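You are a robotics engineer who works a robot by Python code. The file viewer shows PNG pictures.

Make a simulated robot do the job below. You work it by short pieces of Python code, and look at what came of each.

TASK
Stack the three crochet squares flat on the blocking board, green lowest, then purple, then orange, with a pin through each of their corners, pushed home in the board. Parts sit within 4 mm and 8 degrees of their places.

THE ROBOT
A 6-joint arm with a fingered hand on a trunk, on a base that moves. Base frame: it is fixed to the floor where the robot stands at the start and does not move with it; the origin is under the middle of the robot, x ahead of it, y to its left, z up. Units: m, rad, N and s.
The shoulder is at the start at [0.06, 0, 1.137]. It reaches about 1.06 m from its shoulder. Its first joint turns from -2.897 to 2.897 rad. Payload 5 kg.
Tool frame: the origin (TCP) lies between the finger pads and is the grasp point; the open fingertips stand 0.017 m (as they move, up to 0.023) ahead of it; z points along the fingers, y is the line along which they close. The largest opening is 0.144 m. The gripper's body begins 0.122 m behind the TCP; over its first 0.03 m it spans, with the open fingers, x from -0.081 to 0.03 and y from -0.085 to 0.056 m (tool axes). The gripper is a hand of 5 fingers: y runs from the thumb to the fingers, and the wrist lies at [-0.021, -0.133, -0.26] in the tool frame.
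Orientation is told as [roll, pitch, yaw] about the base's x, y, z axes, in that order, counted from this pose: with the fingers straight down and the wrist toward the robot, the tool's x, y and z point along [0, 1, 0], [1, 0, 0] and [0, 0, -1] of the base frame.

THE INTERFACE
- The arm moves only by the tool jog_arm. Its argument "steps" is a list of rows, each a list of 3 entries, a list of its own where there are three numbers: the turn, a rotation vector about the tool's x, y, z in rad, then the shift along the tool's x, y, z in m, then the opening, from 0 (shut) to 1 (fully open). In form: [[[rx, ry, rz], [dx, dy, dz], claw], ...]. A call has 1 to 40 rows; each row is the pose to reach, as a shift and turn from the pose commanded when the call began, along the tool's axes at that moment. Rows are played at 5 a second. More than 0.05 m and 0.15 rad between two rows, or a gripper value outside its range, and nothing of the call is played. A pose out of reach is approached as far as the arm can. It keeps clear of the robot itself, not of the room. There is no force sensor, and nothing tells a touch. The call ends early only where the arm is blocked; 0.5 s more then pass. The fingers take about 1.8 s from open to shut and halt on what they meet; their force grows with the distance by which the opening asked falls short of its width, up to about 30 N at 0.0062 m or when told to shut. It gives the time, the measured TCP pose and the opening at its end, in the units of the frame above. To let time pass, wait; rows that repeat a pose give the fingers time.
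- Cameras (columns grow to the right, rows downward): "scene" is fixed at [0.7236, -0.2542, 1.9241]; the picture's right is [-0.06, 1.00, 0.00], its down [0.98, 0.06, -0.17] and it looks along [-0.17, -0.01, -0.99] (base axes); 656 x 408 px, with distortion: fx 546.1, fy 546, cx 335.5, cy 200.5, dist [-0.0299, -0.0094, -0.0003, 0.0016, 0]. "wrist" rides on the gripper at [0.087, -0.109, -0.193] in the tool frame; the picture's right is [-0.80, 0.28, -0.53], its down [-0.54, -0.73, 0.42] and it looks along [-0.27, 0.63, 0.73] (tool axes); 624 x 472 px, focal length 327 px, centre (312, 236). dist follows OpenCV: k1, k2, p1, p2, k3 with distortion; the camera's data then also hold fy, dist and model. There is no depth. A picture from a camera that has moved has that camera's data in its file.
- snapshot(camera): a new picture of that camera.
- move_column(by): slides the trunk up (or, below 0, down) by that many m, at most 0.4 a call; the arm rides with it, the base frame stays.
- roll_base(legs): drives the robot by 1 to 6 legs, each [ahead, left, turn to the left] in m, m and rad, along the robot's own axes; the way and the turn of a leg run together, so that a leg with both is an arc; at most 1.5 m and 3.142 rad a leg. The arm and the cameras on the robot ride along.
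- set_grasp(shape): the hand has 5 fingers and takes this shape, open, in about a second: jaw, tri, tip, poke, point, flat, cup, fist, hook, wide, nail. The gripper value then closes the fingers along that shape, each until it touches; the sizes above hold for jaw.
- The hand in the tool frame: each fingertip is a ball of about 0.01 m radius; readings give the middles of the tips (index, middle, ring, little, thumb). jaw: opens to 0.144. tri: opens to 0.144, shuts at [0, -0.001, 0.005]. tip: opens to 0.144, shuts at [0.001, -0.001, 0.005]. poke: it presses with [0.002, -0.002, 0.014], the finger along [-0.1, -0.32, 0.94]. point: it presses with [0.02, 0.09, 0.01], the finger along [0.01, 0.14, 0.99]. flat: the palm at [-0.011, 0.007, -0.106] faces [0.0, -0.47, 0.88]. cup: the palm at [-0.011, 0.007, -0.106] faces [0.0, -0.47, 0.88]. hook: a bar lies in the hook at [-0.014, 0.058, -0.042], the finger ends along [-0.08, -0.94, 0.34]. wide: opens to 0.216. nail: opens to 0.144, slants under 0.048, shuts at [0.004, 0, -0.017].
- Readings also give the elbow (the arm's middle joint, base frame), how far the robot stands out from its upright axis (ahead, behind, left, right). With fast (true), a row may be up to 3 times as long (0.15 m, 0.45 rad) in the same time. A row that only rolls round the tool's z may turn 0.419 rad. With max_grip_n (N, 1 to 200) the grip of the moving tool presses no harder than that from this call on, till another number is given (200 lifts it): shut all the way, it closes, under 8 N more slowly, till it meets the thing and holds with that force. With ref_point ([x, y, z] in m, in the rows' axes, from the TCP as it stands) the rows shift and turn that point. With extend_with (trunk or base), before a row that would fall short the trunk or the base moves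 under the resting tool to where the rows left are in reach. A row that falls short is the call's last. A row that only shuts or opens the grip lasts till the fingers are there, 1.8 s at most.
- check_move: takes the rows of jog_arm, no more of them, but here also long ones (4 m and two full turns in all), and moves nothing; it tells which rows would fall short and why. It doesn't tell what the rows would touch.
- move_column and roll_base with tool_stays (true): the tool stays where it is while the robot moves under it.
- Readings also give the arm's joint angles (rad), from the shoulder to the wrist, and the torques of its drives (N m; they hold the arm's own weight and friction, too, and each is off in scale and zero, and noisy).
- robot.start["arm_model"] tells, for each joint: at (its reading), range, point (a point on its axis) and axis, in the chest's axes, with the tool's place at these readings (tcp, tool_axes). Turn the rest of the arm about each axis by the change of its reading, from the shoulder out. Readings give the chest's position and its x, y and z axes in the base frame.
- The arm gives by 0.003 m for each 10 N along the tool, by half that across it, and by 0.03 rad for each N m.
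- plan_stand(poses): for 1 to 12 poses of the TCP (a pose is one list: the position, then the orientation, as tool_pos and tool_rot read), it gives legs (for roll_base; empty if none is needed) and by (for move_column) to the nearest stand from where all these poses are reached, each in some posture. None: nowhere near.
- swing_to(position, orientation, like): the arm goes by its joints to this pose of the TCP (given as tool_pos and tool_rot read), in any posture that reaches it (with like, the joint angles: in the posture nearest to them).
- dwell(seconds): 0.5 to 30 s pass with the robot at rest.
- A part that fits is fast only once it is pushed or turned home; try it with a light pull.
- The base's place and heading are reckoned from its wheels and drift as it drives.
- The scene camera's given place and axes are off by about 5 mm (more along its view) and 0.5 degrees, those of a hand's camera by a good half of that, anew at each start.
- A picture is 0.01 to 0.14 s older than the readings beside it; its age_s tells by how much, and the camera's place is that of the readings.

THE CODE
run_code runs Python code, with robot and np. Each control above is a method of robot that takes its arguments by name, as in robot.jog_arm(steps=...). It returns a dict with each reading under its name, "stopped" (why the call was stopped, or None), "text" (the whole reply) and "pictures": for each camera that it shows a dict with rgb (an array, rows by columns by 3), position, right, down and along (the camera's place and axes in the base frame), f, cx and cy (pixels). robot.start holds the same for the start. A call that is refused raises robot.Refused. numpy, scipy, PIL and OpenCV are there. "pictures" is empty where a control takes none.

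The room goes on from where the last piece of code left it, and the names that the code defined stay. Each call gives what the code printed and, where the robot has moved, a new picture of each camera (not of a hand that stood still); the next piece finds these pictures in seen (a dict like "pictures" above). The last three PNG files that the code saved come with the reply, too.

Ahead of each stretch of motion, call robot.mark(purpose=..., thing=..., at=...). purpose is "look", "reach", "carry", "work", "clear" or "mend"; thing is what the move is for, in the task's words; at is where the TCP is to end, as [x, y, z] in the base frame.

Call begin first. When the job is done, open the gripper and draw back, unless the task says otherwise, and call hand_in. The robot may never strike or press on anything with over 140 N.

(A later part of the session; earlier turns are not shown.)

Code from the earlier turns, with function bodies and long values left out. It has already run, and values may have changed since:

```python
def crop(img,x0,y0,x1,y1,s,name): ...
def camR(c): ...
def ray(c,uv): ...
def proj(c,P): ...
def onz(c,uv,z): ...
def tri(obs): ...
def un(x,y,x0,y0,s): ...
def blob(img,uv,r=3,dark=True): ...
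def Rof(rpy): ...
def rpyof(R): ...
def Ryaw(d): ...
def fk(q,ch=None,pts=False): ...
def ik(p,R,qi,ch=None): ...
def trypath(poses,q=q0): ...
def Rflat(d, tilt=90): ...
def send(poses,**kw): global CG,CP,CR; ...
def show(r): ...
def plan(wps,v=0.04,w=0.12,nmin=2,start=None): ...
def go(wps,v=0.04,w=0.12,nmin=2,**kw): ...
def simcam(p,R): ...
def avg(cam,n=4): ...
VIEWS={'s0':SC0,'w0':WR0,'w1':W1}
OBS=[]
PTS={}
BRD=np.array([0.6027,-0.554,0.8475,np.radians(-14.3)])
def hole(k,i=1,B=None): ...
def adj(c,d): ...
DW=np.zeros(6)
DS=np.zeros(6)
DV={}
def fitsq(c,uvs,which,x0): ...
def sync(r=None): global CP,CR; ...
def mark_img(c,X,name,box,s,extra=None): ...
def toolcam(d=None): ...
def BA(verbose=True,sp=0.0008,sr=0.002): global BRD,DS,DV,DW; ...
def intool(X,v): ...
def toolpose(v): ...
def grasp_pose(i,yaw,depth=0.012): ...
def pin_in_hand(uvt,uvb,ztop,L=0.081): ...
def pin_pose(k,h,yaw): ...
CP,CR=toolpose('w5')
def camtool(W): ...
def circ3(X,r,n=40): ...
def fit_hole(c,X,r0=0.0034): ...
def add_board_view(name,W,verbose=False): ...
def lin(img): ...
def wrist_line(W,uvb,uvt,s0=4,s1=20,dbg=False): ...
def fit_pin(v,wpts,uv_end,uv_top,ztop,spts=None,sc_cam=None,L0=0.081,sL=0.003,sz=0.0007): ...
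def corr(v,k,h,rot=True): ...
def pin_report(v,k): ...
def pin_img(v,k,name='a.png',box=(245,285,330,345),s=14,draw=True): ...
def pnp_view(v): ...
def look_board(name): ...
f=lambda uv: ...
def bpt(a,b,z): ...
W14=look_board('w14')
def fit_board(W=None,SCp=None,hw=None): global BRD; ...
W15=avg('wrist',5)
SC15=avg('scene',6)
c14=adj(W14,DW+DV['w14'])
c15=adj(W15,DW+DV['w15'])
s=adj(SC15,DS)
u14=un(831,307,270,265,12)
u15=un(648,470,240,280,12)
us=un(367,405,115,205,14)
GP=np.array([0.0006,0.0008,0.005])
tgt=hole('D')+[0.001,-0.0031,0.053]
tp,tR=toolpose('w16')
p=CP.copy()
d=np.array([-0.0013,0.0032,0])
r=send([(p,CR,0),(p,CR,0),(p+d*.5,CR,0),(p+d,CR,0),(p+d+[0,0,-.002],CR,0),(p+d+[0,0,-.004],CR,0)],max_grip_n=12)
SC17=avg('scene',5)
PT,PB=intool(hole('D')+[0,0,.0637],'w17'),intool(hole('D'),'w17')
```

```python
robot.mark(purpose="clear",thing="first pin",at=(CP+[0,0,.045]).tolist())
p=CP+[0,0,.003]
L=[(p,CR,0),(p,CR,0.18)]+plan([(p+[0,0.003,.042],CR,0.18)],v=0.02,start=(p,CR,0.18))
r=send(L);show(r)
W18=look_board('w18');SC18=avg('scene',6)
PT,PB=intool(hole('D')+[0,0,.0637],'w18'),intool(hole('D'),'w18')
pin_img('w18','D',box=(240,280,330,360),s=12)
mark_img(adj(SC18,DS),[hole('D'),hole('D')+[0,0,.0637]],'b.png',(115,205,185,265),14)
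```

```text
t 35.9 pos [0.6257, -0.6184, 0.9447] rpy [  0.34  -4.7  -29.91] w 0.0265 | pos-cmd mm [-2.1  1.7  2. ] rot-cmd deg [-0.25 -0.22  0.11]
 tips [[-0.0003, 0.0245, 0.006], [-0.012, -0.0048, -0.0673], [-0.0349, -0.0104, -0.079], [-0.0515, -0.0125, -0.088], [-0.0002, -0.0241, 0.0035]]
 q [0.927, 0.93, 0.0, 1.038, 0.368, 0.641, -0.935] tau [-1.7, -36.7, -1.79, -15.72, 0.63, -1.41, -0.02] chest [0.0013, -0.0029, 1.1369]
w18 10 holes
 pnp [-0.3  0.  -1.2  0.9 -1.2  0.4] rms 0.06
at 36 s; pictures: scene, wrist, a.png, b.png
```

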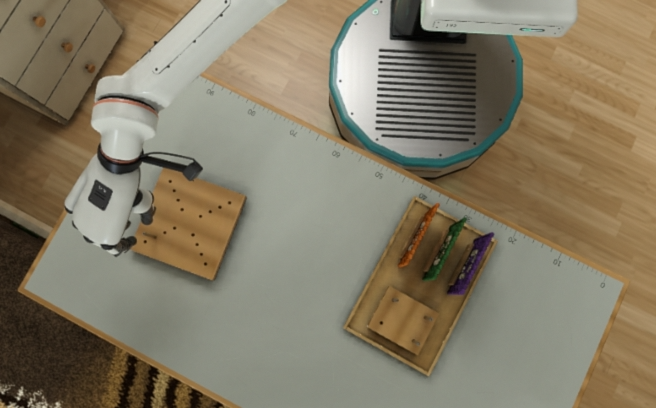

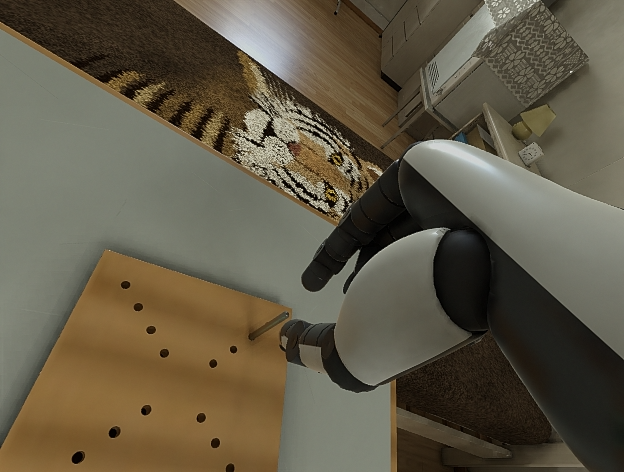

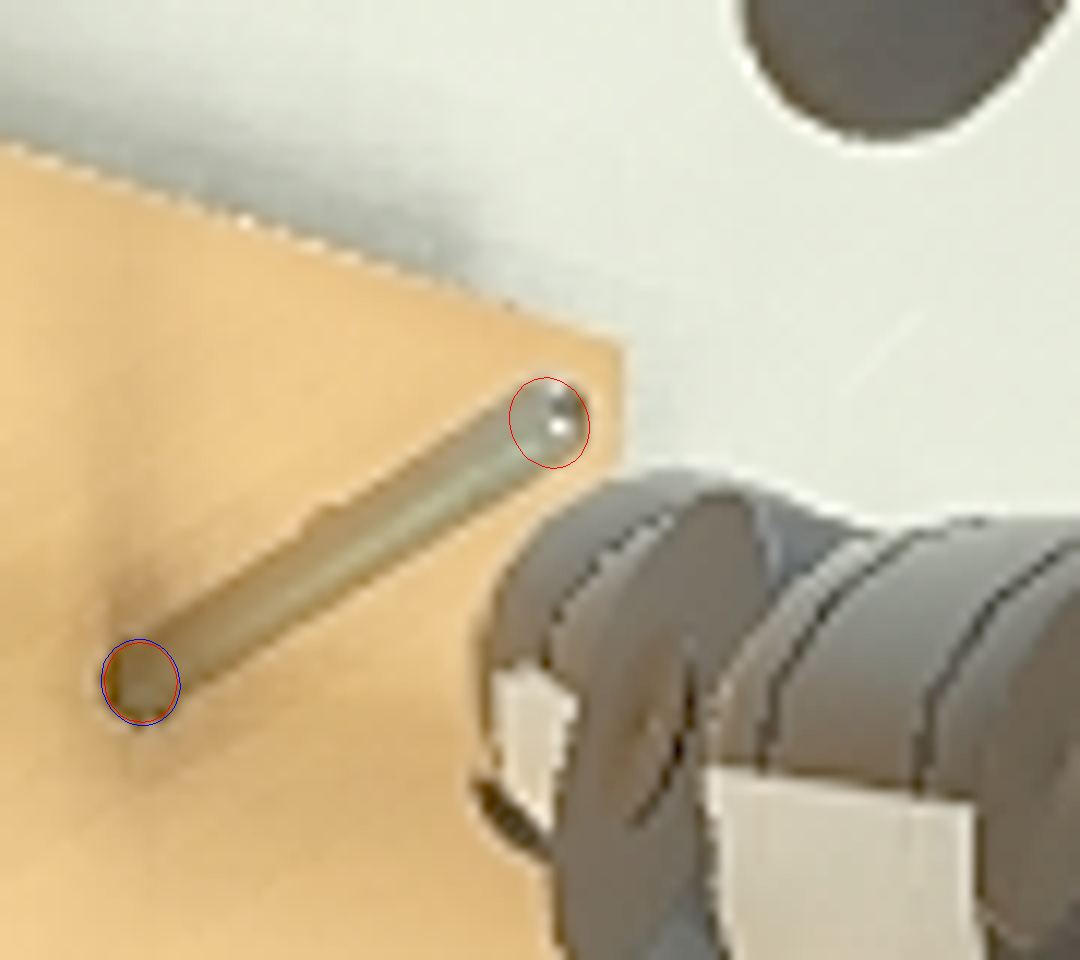

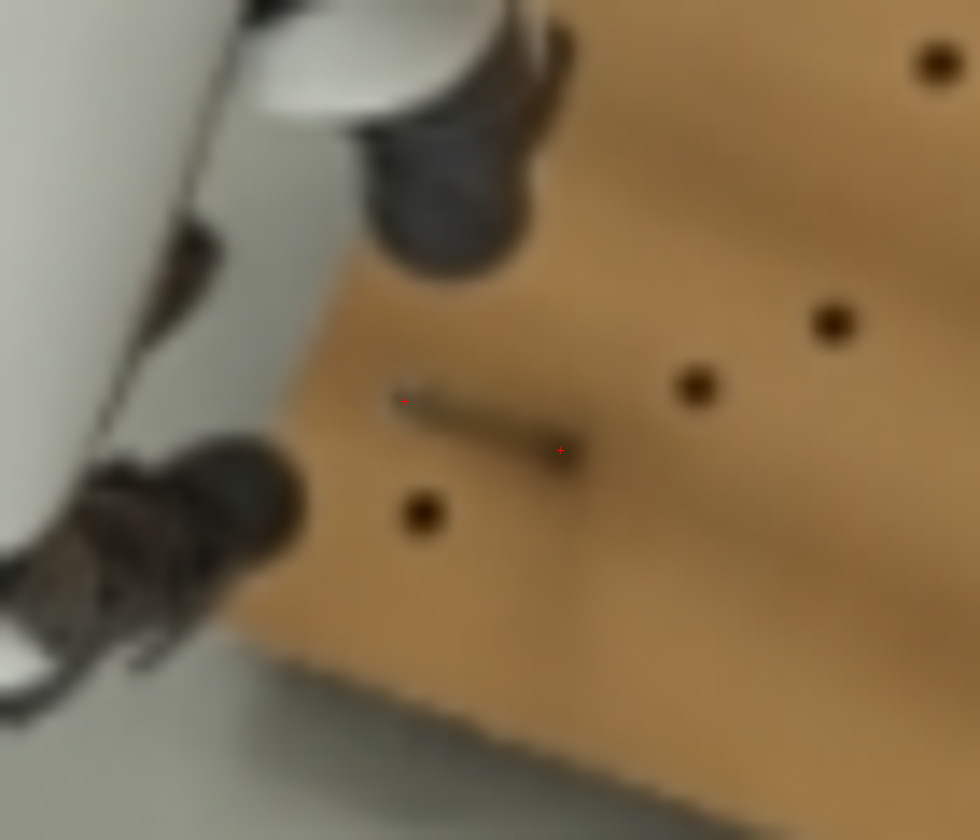

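```python
print('true-cmd',(toolpose('w18')[0]-CP)*1e3)
def Rpin(yaw,tilt=-4.0): return Rof([0,np.radians(tilt),np.radians(yaw)])
def grasp_pose(i,yaw,depth=0.0108):
    R=Rpin(yaw);t=PTS['t%d'%i];b=PTS['b%d'%i];u=(b-t)/np.linalg.norm(b-t)
    return t+u*depth-R@GP,R
def reach_pin(i,yaw,name,label):
    p,R=grasp_pose(i,yaw)
    robot.mark(purpose="reach",thing=label,at=p.tolist())
    y0=np.degrees(rpyof(CR)[2])
    mid=(CP+p)/2;mid[2]=0.985;mid[0]+=0.02
    hv=p+[0,0,.04]
    L=plan([(mid,Rpin((y0+yaw)/2+3),0.18),(hv+[0,-0.012,.012],R,0.18),(p+[0,0,.022],R,0.17)])
    L=L[:-1]+plan([(p+[0,0,.02],R,0.16),(p,R,0.14)],v=0.012,start=L[-2])
    r=send(L);show(r)
    W=avg('wrist',5);VIEWS[name]=W;DV[name]=np.zeros(6)
    c=adj(W,DW);uv=proj(c,list(PTS.values()));x0,y0=np.maximum(uv.min(0)-15,0).astype(int);x1,y1=np.minimum(uv.max(0)+15,[624,472]).astype(int)
    print('box',x0,y0,x1,y1,{n:np.round((q-[x0,y0]+.5)*7-.5).tolist() for n,q in zip(PTS,uv)})
    mark_img(c,list(PTS.values()),'a.png',(x0,y0,x1,y1),7)
    return x0,y0
bx=reach_pin(1,30,'w19','second pin')
```

```text
true-cmd [-2.534   1.8562  2.1659]
t 40.7 pos [0.7274, -0.1428, 0.9022] rpy [-0.17 -3.84 29.97] w 0.0202 | pos-cmd mm [ 0.7  0.9 -0.8] rot-cmd deg [-0.23  0.05 -0.05]
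 tips [[0.001, 0.0198, 0.006], [-0.012, -0.0048, -0.0673], [-0.035, -0.0096, -0.0786], [-0.051, -0.0112, -0.0876], [-0.0001, -0.022, 0.0038]]
 q [0.407, 0.686, 0.0, 1.58, 0.812, 0.775, -1.892] tau [-2.13, -30.22, -1.18, -12.82, 1.3, 0.72, -0.15] chest [0.0016, 0.0007, 1.1368]
box 240 199 378 340 {'b1': [218.0, 892.0], 't1': [518.0, 711.0], 'b2': [549.0, 849.0], 't2': [869.0, 682.0], 'b3': [114.0, 360.0], 't3': [364.0, 112.0], 'b4': [427.0, 369.0], 't4': [697.0, 147.0]}
at 41 s; pictures: scene, wrist, a.png
```

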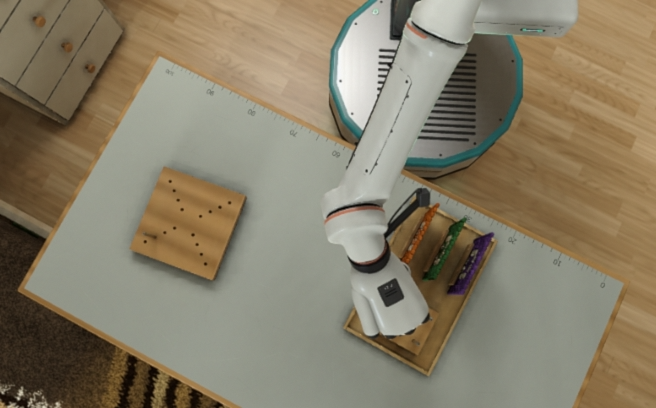

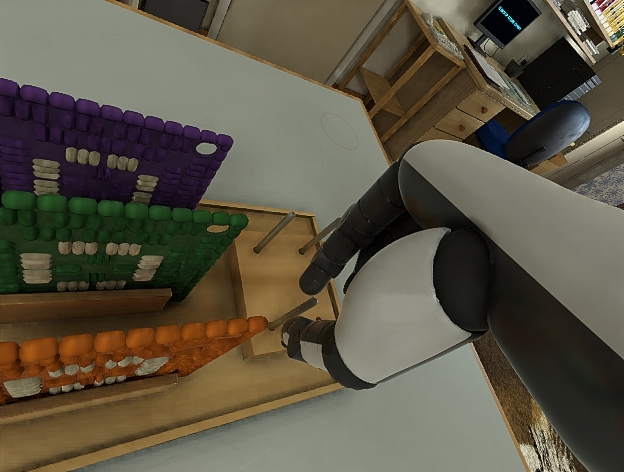

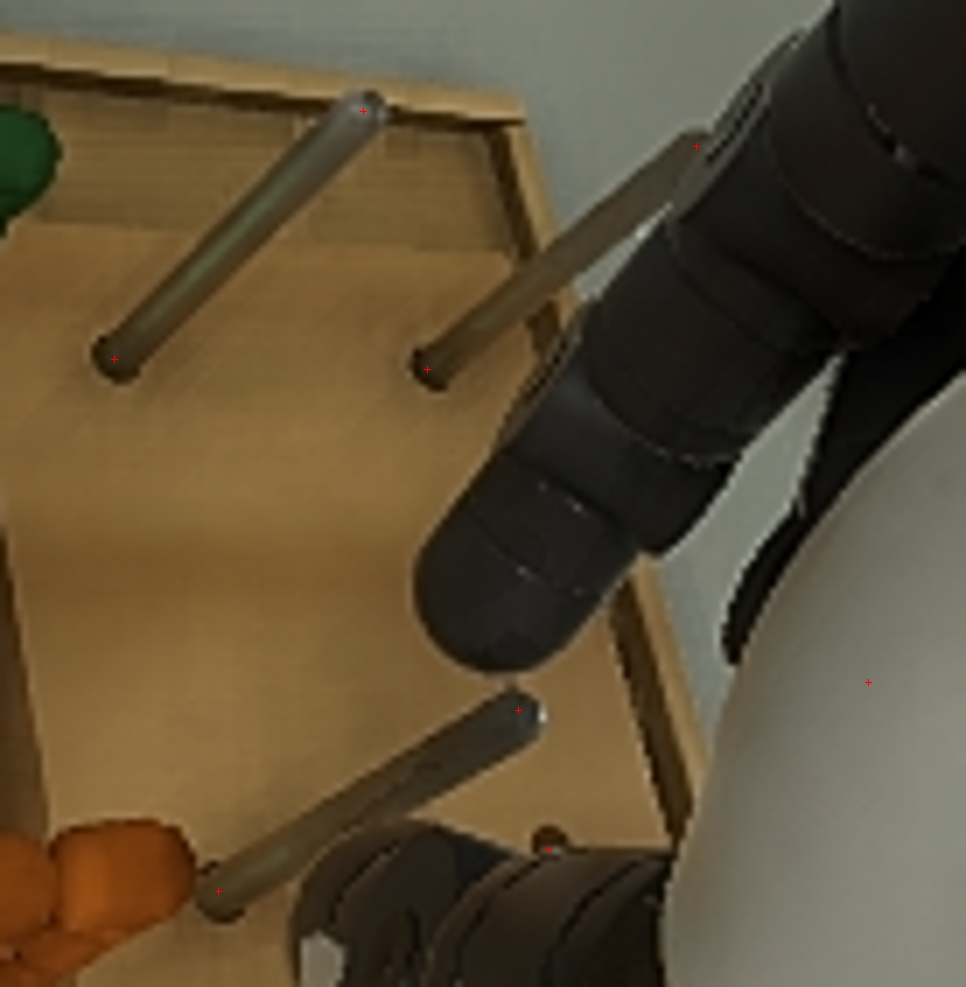

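```python
def addobs(v,L,bx,s=7,sg=.3):
    OBS[:]=[o for o in OBS if o[0]!=v]
    for n,p in L: OBS.append((v,n,un(*p,*bx,s),sg))
    pnp_view(v)
addobs('w19',[('b1',(221,893)),('t1',(517,717)),('b3',(116,360)),('t3',(364,112)),('b4',(431,368))],bx)
def close_on(i,v,name,F=12):
    t=intool(PTS['t%d'%i],v);b=intool(PTS['b%d'%i],v);at=t+(b-t)*(GP[2]-t[2])/(b[2]-t[2]);print('top',t,'pin at pinch level',at)
    d=at-GP;d[2]=0;p=CP+CR@d
    r=send([(p,CR,0.12),(p,CR,0),(p,CR,0)] if np.linalg.norm(d)>.0005 else [(CP,CR,0),(CP,CR,0)],max_grip_n=F);show(r)
    W=avg('wrist',5);VIEWS[name]=W;DV[name]=np.zeros(6)
    return t[2]
zt=close_on(1,'w19','w20')
PT,PB=intool(PTS['t1'],'w20'),intool(PTS['b1'],'w20');pin_img('w20','D')
```

```text
pnp [ 0.2 -0.4  0.4 -1.1 -1.5 -0.1] rms 0.26
top [ 0.0001  0.0007 -0.0063] pin at pinch level [ 0.0001 -0.0001  0.005 ]
t 42.4 pos [0.726, -0.1426, 0.9022] rpy [-0.06 -4.01 29.85] w 0.0028 | pos-cmd mm [-0.2  2.  -0.7] rot-cmd deg [-0.04 -0.04 -0.15]
 tips [[0.001, 0.0089, 0.0056], [-0.0116, -0.0056, -0.0736], [-0.0352, -0.0102, -0.0839], [-0.0515, -0.0112, -0.0929], [-0.0001, -0.0122, 0.0046]]
 q [0.408, 0.682, 0.0, 1.583, 0.812, 0.775, -1.895] tau [-1.6, -30.81, -1.54, -12.51, 1.28, 0.61, -0.02] chest [0.0016, 0.0007, 1.1368]
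at 42 s; pictures: scene, wrist, a.png
```

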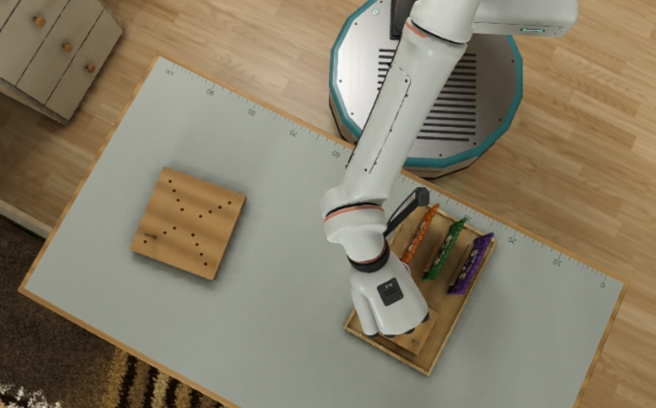

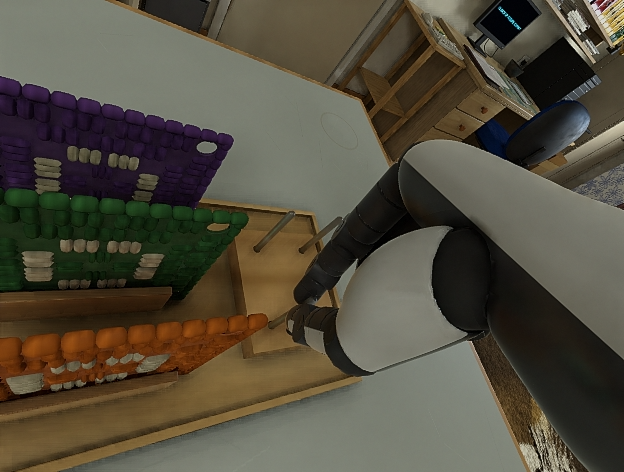

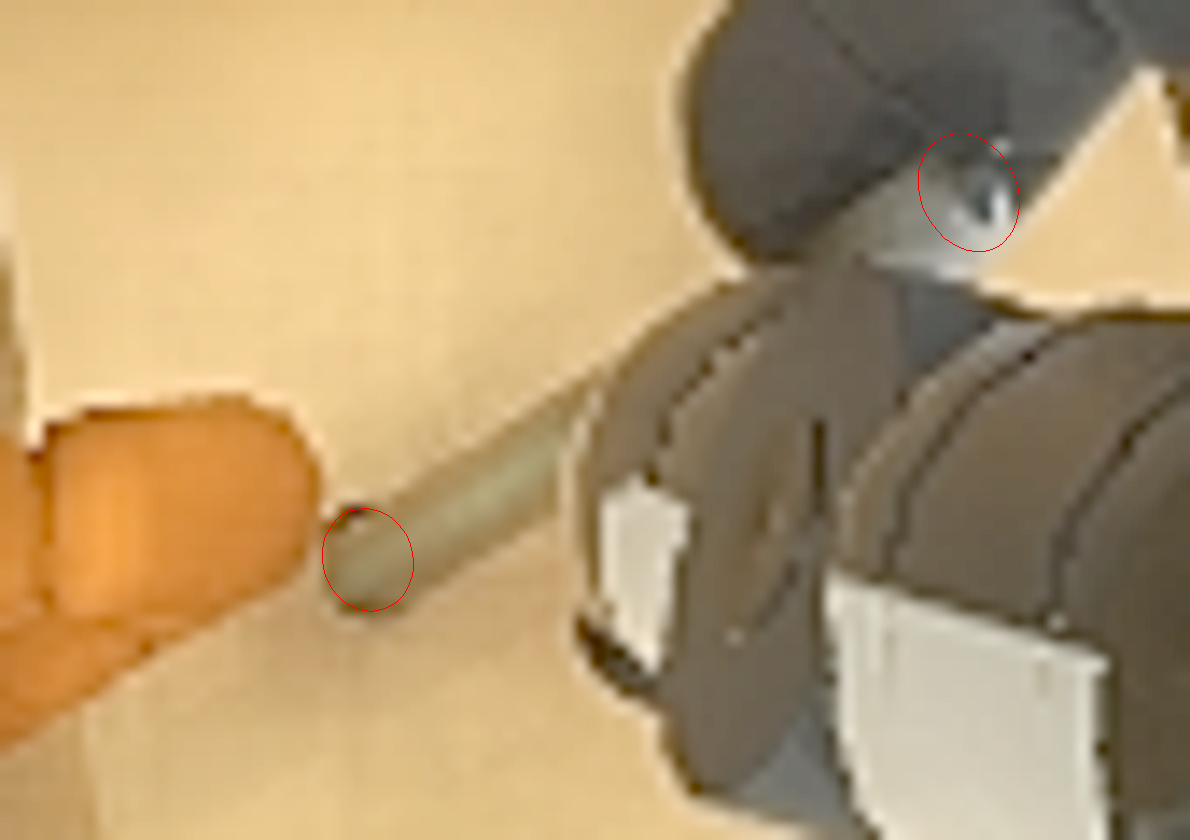

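```python
OFFB=np.array([-0.0015,0.0015,0.0012])  # true minus commanded seen at the board
def carry_pin(k,v,zt,label,name,yaw=-30,h=0.008):
    global PT,PB
    tp,tR=toolpose(v);u=tR.T@np.array([0,0,-1.])
    PT=np.array([0.0004,0.0007,zt]);PB=PT+u*0.0807
    p,R=pin_pose(k,h,yaw);p=p-OFFB
    robot.mark(purpose="carry",thing=label,at=p.tolist())
    y0=np.degrees(rpyof(CR)[2]);up=CP+[0,0,.034]
    L=plan([(up,CR,0)],v=0.011)[:-1]
    mid=(up+p)/2;mid[2]=0.975;mid[0]+=0.02
    L+=plan([(up+[0.003,-0.02,.014],CR,0),(mid,Rpin((y0+yaw)/2),0),(p+[0.003,0.022,.02],R,0),(p,R,0)],start=L[-1])
    r=send(L);show(r)
    look_board(name);pin_report(name,k);pin_img(name,k)
carry_pin('A','w20',zt,'second pin','w21');SCp=avg('scene',8)
tp,tR=toolpose('w21');uv=proj(adj(SCp,DS),[tp+tR@PT,tp+tR@PB,hole('A')]);print(uv)
x0,y0=(uv[1]-[35,25]).astype(int);mark_img(adj(SCp,DS),[tp+tR@PT,tp+tR@PB],'b.png',(x0,y0,x0+60,y0+50),14)
```

```text
t 47.3 pos [0.5367, -0.5931, 0.9256] rpy [ -0.29  -4.24 -30.02] w 0.002 | pos-cmd mm [2.2 0.7 0.3] rot-cmd deg [-0.35 -0.19 -0.04]
 tips [[0.001, 0.0089, 0.0056], [-0.0116, -0.0027, -0.0832], [-0.0364, -0.0064, -0.0925], [-0.0526, -0.0079, -0.1001], [0.0015, -0.013, 0.0037]]
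 q [1.011, 0.737, 0.0, 1.428, 0.668, 0.51, -1.258] tau [-1.74, -33.78, -1.62, -13.84, 0.81, -0.9, -0.05] chest [0.0001, -0.0023, 1.1369]
w21 12 holes
 pnp [ 0.2  0.4 -0.1  0.6 -1.2 -0.6] rms 0.05
tip - hole mm [ 2.32 -0.29  7.07] lean deg [-0.16  0.1 ]
[[159.7326 182.5306]
 [172.3802 190.7225]
 [173.6674 190.2513]]
at 47 s; pictures: scene, wrist, a.png, b.png
```

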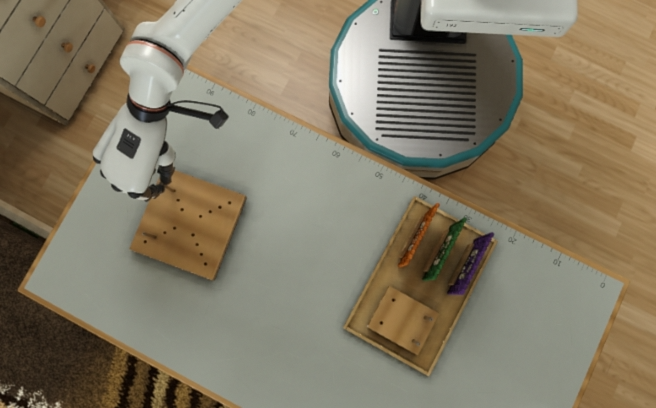

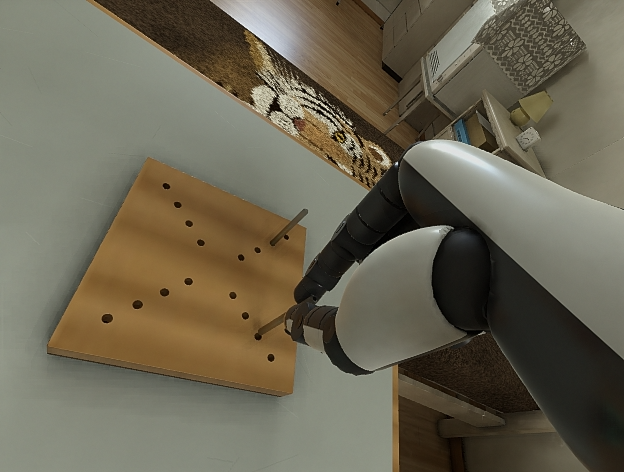

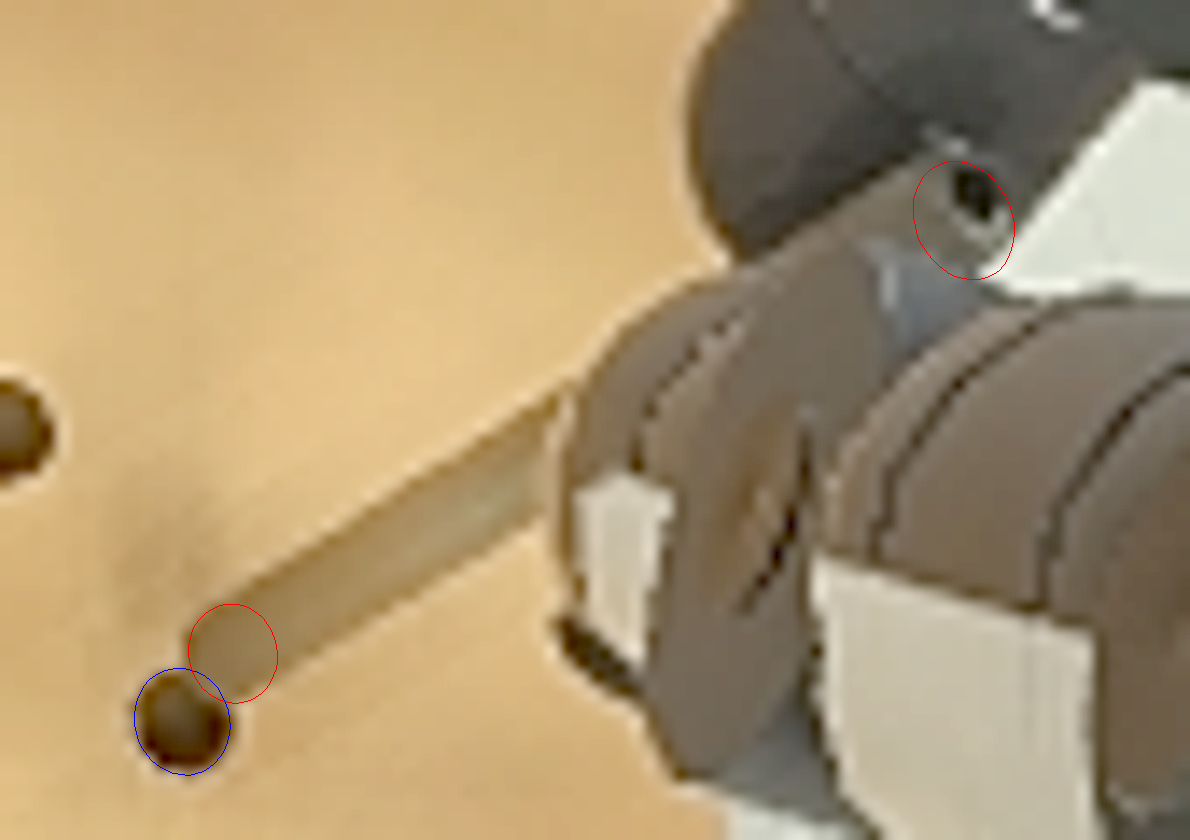

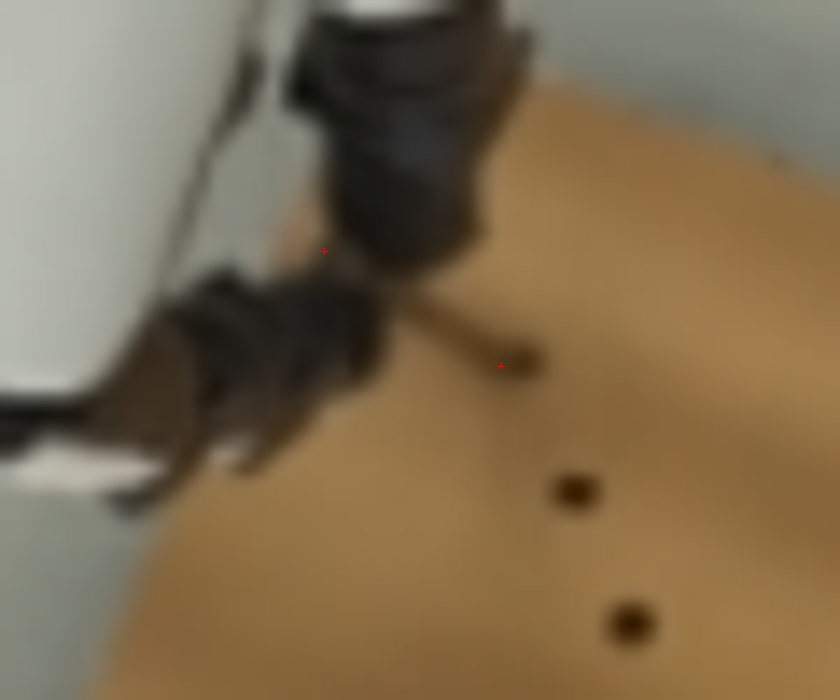

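```python
def refit(v,pb,pt,zt,s0=2,s1=22,skip=()):
    global PT,PB
    uvb=un(*pb,245,285,14);uvt=un(*pt,245,285,14)
    o,d,n=wrist_line(VIEWS[v],uvb,uvt,s0,s1)
    w=o[:,2]-o[:,1];ok=np.abs(w-np.median(w))<0.45
    wp=[uvb+q[0]*d+n*(q[1]+q[2])/2 for q in o[ok]];print('stations',ok.sum(),'width %.2f'%np.median(w))
    PT,PB=fit_pin(v,wp,uvb,uvt,zt,L0=0.0807,sL=0.0003,sz=0.0004)
refit('w21',(231,651),(955,207),zt);pin_report('w21','A')
p,R=corr('w21','A',0.002)
r=go([(p+[0,0,.002],R,0),(p,R,0)],v=0.003,nmin=3)
look_board('w22');pin_report('w22','A');pin_img('w22','A')
```

```text
stations 20 width 7.09
T [ 0.0012  0.0011 -0.0063] B [ 0.0007 -0.0047  0.0742] sd mm [0.41 0.51 0.4  0.26 0.34 0.5 ] L 0.0807 cost 0.4
tip - hole mm [ 2.51 -0.12  7.1 ] lean deg [0.23 0.31]
t 48.4 pos [0.5319, -0.5935, 0.9203] rpy [  0.57  -4.13 -30.02] w 0.002 | pos-cmd mm [0.2 0.6 0.1] rot-cmd deg [ 0.14 -0.29  0.02]
 tips [[0.001, 0.0089, 0.0056], [-0.0116, -0.0027, -0.0832], [-0.0364, -0.0064, -0.0925], [-0.0526, -0.0079, -0.1001], [0.0015, -0.013, 0.0037]]
 q [1.021, 0.74, 0.0, 1.431, 0.698, 0.52, -1.293] tau [-1.29, -32.08, -1.95, -13.76, 0.73, -0.6, -0.04] chest [0.0001, -0.0023, 1.1369]
w22 13 holes
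 pnp [ 0.2 -0.2 -0.1 -0.3 -0.8  0.1] rms 0.07
tip - hole mm [-0.76  0.8   3.28] lean deg [-0.17 -0.3 ]
at 48 s; pictures: scene, wrist, a.png
```

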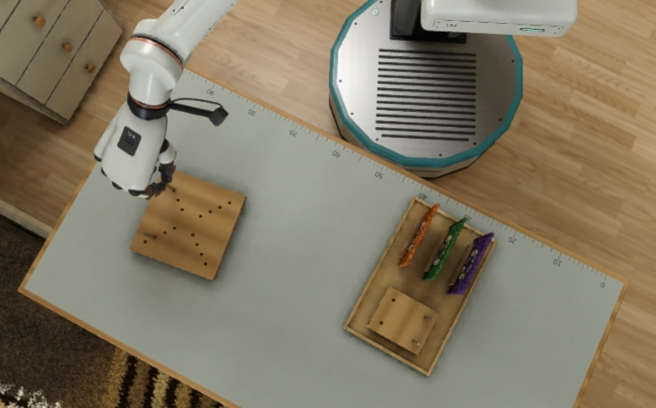

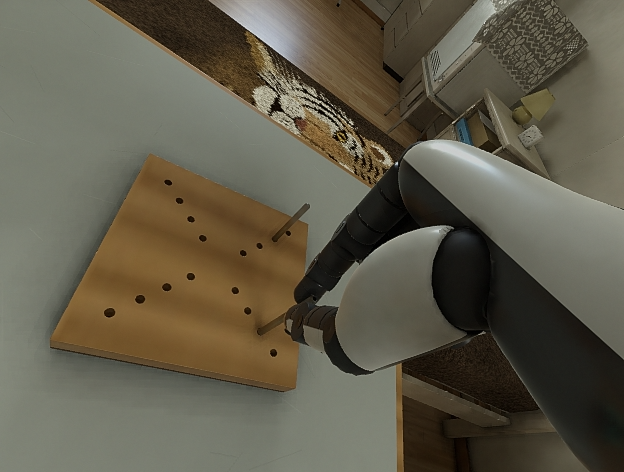

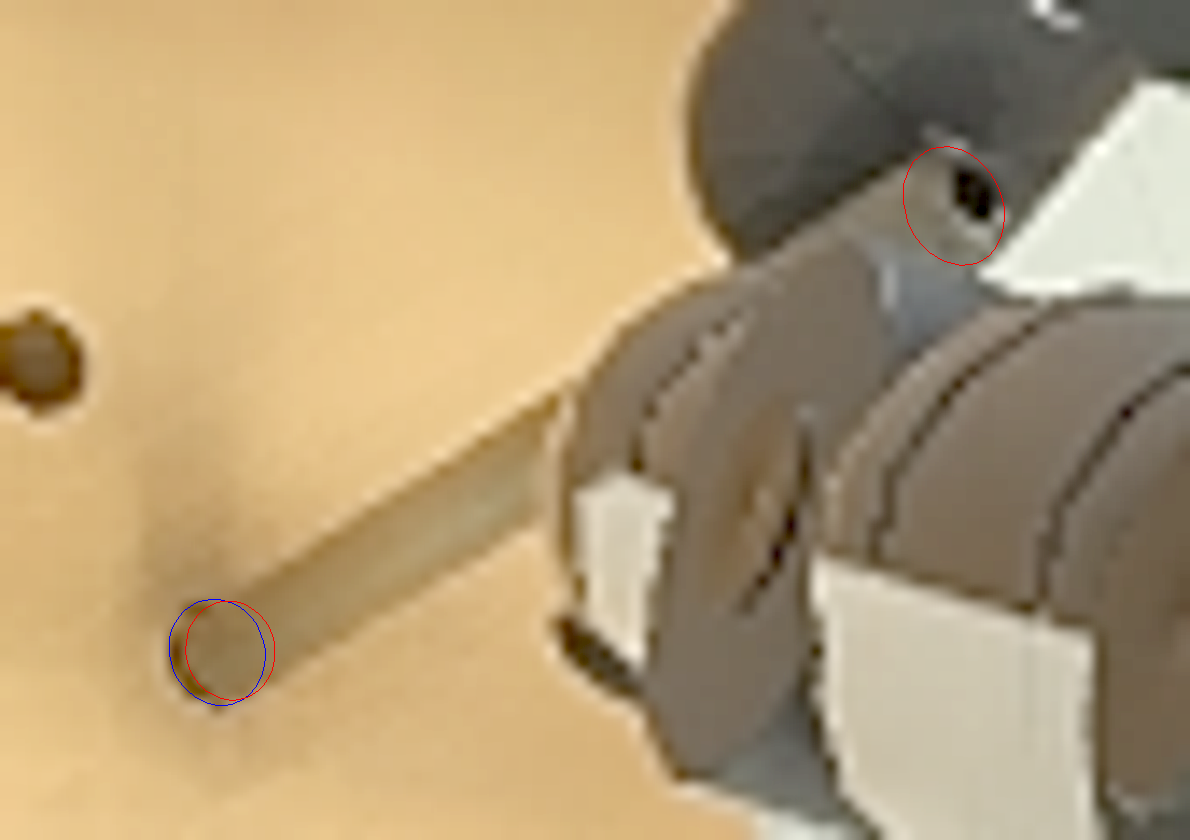

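```python
def enter(v,k,name,gain=0.65):
    tp,tR=toolpose(v);e=tp+tR@PB-hole(k);p=CP-gain*np.array([e[0],e[1],0])
    zs=[min(e[2]-.0005,.003),.0012,-.001,-.003]
    r=send([(p+[0,0,z-e[2]],CR,0) for z in zs]);show(r)
    look_board(name);pin_report(name,k);pin_img(name,k)
enter('w22','A','w23')
```

```text
t 49.5 pos [0.532, -0.5929, 0.9144] rpy [  0.57  -4.13 -30.02] w 0.002 | pos-cmd mm [-0.2  1.7  0.4] rot-cmd deg [ 0.14 -0.29  0.02]
 tips [[0.001, 0.0089, 0.0056], [-0.0116, -0.0027, -0.0832], [-0.0364, -0.0064, -0.0925], [-0.0526, -0.0079, -0.1001], [0.0015, -0.013, 0.0037]]
 q [1.023, 0.749, 0.0, 1.435, 0.719, 0.511, -1.312] tau [-1.59, -33.24, -1.82, -13.81, 0.9, -0.71, 0.0] chest [0.0001, -0.0024, 1.1369]
w23 13 holes
 pnp [ 0.2  0.6 -0.5 -0.2 -1.1  1.9] rms 0.06
tip - hole mm [-1.66  0.77 -3.46] lean deg [-0.14 -0.33]
at 50 s; pictures: scene, wrist, a.png
```

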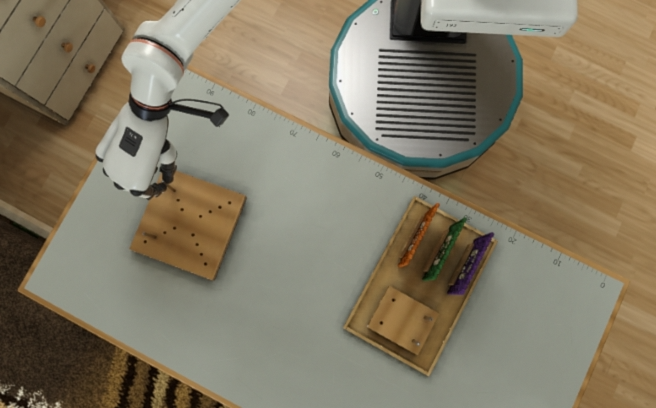

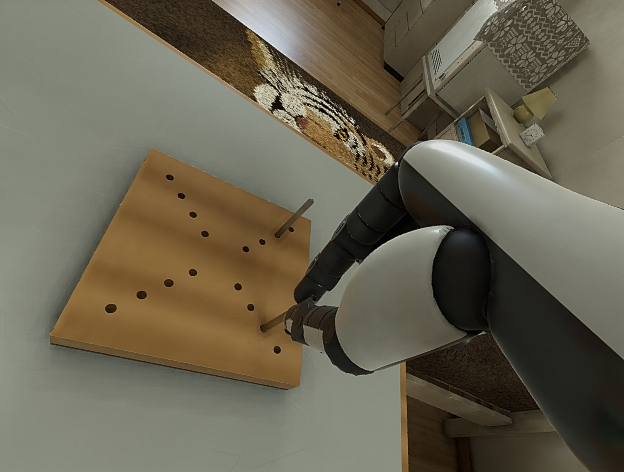

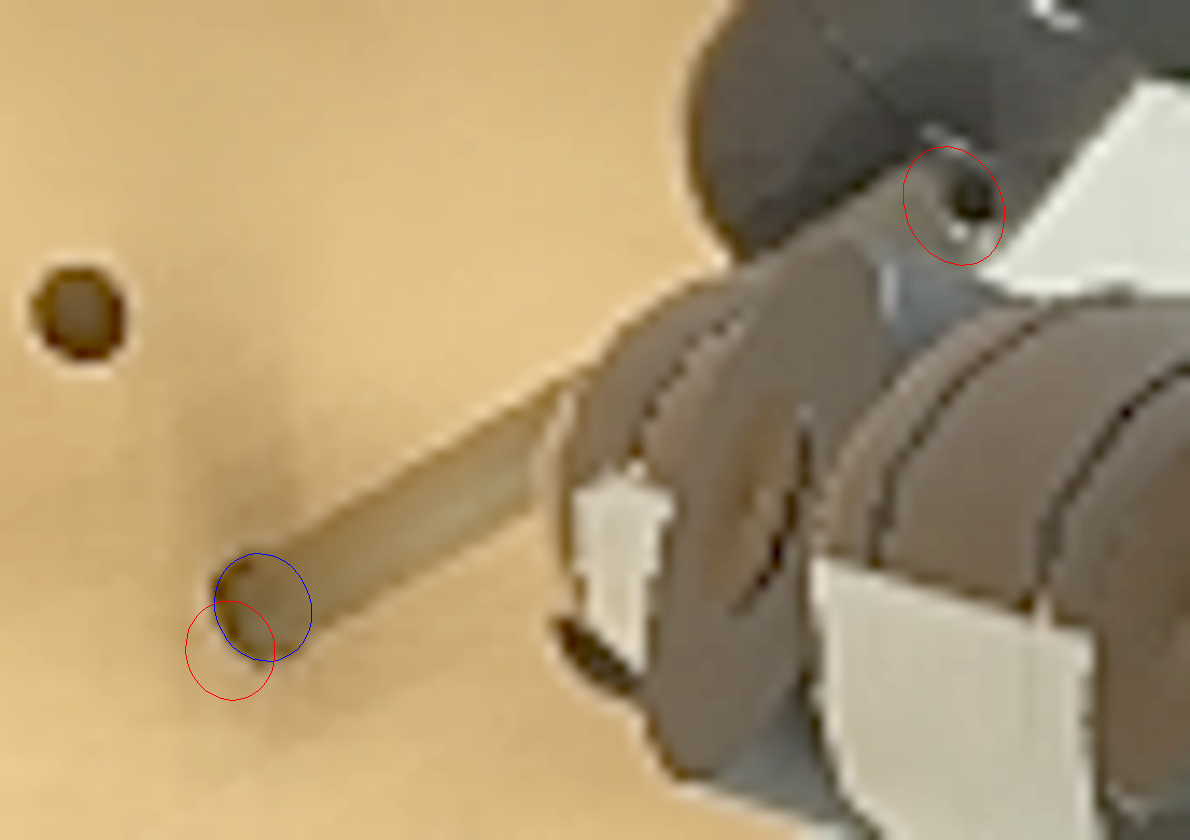

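```python
def push(v,k,name,label,gain=0.6,over=0.006):
    tp,tR=toolpose(v);e=tp+tR@PB-hole(k);et=tp+tR@PT-hole(k)
    p=CP-gain*np.array([et[0],et[1],0])+[0,0,-0.017-over-e[2]]
    robot.mark(purpose="work",thing=label,at=p.tolist())
    r=go([(p,CR,0)],v=0.005)
    look_board(name);pin_report(name,k);tp,tR=toolpose(name);print('top - hole',((tp+tR@PT-hole(k))*1e3).round(1));pin_img(name,k)
push('w23','A','w24','second pin')
```

```text
t 50.9 pos [0.5336, -0.5946, 0.9004] rpy [  0.57  -4.53 -30.08] w 0.0025 | pos-cmd mm [0.3 0.2 6. ] rot-cmd deg [-0.06 -0.64 -0.04]
 tips [[0.001, 0.0089, 0.0056], [-0.0116, -0.0027, -0.0832], [-0.0364, -0.0064, -0.0925], [-0.0526, -0.0079, -0.1001], [0.0006, -0.0119, 0.0038]]
 q [1.021, 0.78, 0.0, 1.426, 0.766, 0.492, -1.351] tau [-2.09, -25.7, -1.63, -9.57, 0.04, -0.4, -0.14] chest [-0.0004, -0.0019, 1.1371]
w24 12 holes
 pnp [ 0.2 -1.   0.1 -0.3 -1.1  1.1] rms 0.06
tip - hole mm [  1.01  -1.6  -18.05] lean deg [-0.34 -0.2 ]
top - hole [ 0.5 -1.9 62.6]
at 51 s; pictures: scene, wrist, a.png
```

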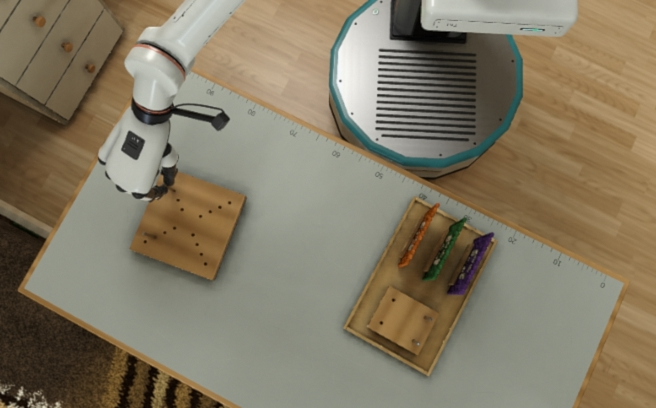

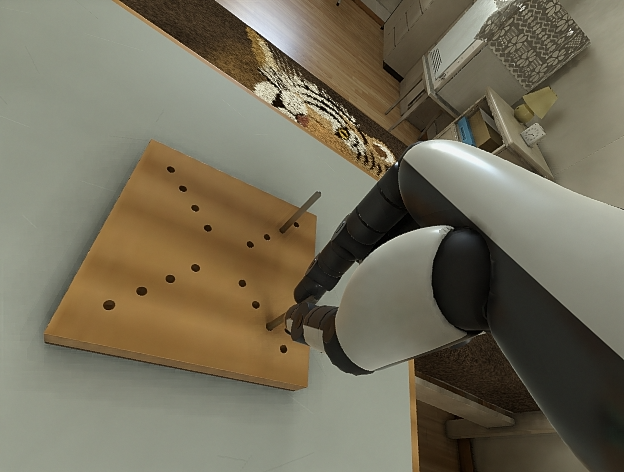

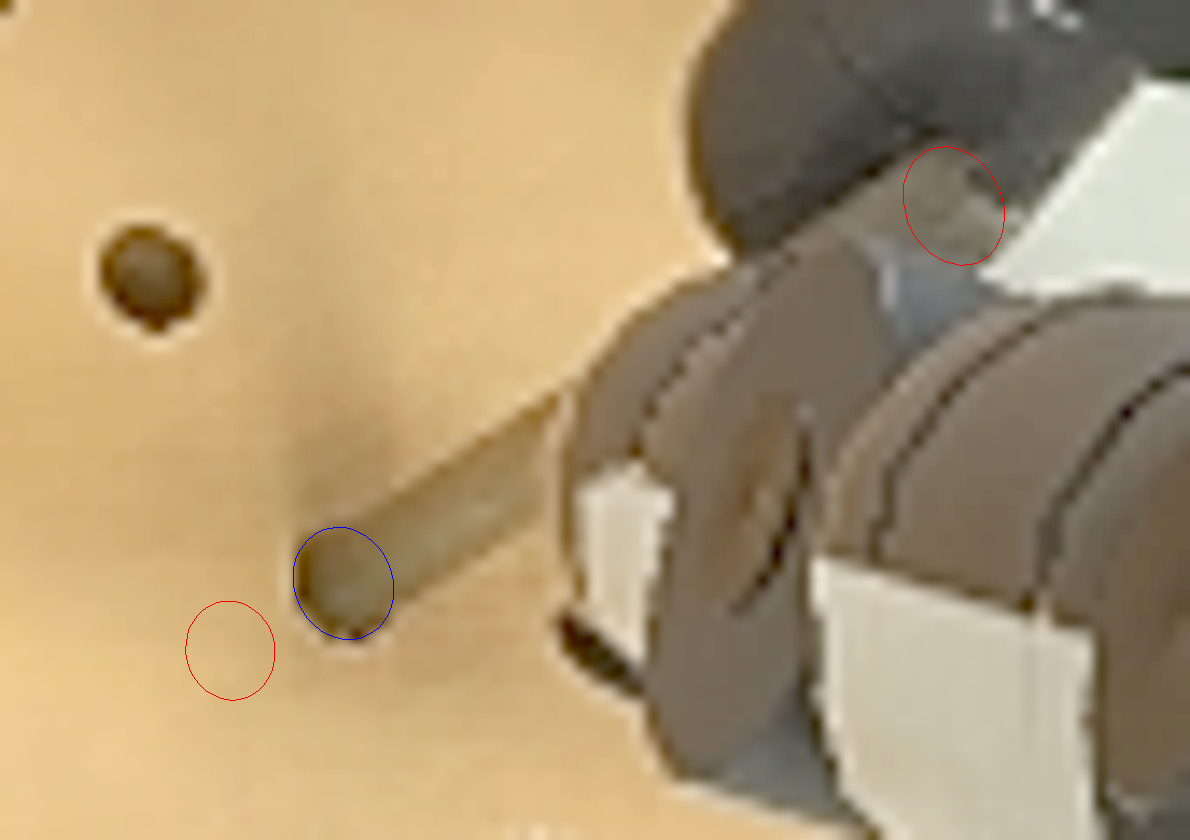

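```python
def release(v,k,name,label,gain=0.6):
    global PT,PB
    tp,tR=toolpose(v);et=tp+tR@PT-hole(k)
    p=CP-gain*np.array([et[0],et[1],0])+[0,0,.004]
    robot.mark(purpose="clear",thing=label,at=(p+[0,0.003,.04]).tolist())
    L=[(p,CR,0),(p,CR,0.18)]+plan([(p+[0,0.003,.04],CR,0.18)],v=0.02,start=(p,CR,0.18))
    r=send(L);show(r)
    look_board(name);SCp=avg('scene',5)
    PT,PB=intool(hole(k)+[0,0,.0637],name),intool(hole(k),name)
    pin_img(name,k,box=(240,280,330,360),s=12)
    fit_board(name,SCp)
release('w24','A','w25','second pin')
```

```text
t 53.4 pos [0.5338, -0.5899, 0.9391] rpy [  0.52  -4.41 -30.14] w 0.0262 | pos-cmd mm [0.8 0.8 0.7] rot-cmd deg [-0.05 -0.51 -0.1 ]
 tips [[0.0015, 0.0233, 0.0064], [-0.0124, -0.005, -0.0675], [-0.0351, -0.0095, -0.078], [-0.0515, -0.012, -0.0865], [0.0002, -0.0238, 0.0033]]
 q [1.018, 0.709, 0.0, 1.44, 0.656, 0.534, -1.253] tau [-2.41, -32.0, -1.62, -14.24, 0.84, -0.74, -0.11] chest [0.0, -0.0022, 1.1369]
w25 12 holes
 pnp [-0.7  0.9  0.5 -1.  -2.7 -0.4] rms 0.06
board [ 0.5958 -0.5587] -16.81 deg moved mm [ 0.06 -0.02] 0.00 deg 14 12 cost 9.5 [-0.7  0.9  0.5 -0.9 -2.8 -0.4]
at 53 s; pictures: scene, wrist, a.png
```

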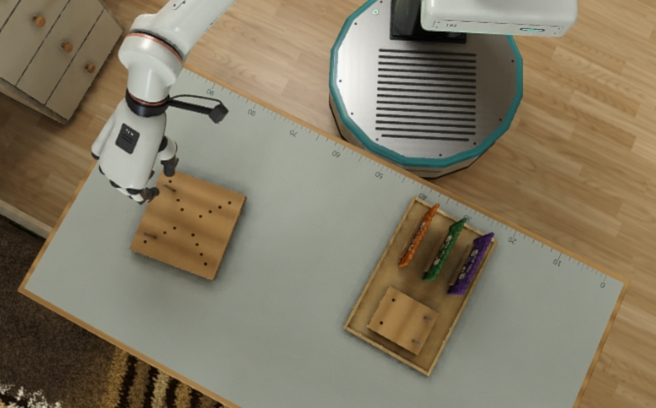

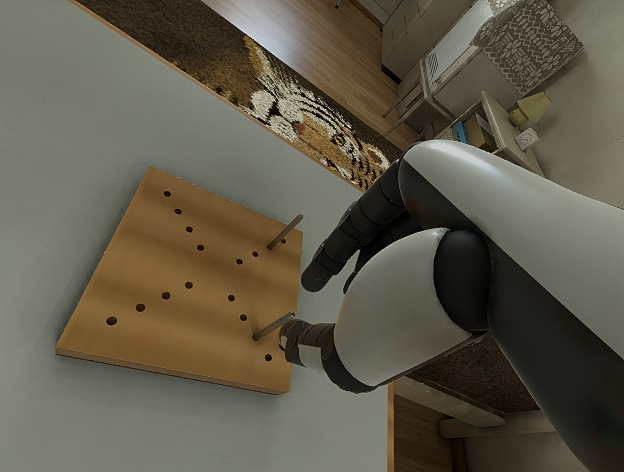

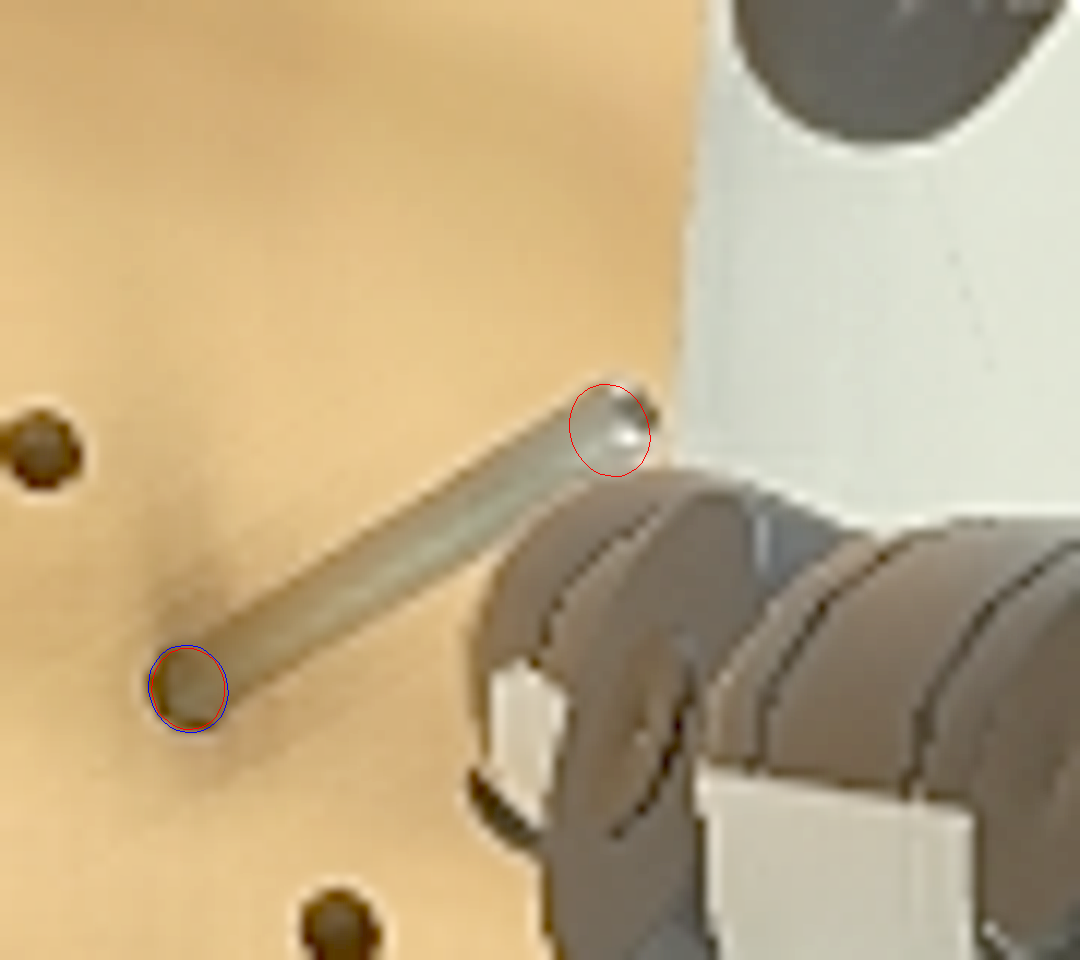

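```python
bx=reach_pin(4,18,'w26','third pin')
```

```text
t 58.6 pos [0.8019, -0.1024, 0.9029] rpy [-0.29 -4.07 17.93] w 0.0196 | pos-cmd mm [-0.2  0.  -0.1] rot-cmd deg [-0.25 -0.15 -0.09]
 tips [[0.0008, 0.0201, 0.0061], [-0.0124, -0.005, -0.0675], [-0.0354, -0.0101, -0.0785], [-0.0525, -0.0123, -0.0877], [0.0003, -0.0229, 0.0043]]
 q [0.271, 0.757, 0.0, 1.449, 0.775, 0.545, -1.459] tau [-1.78, -33.46, -1.89, -13.17, 0.96, -0.32, -0.02] chest [0.0017, 0.0005, 1.1367]
box 200 282 373 460 {'b1': [352.0, 1150.0], 't1': [704.0, 1122.0], 'b2': [738.0, 895.0], 't2': [1111.0, 819.0], 'b3': [114.0, 447.0], 't3': [379.0, 272.0], 'b4': [503.0, 296.0], 't4': [801.0, 115.0]}
at 59 s; pictures: scene, wrist, a.png
```

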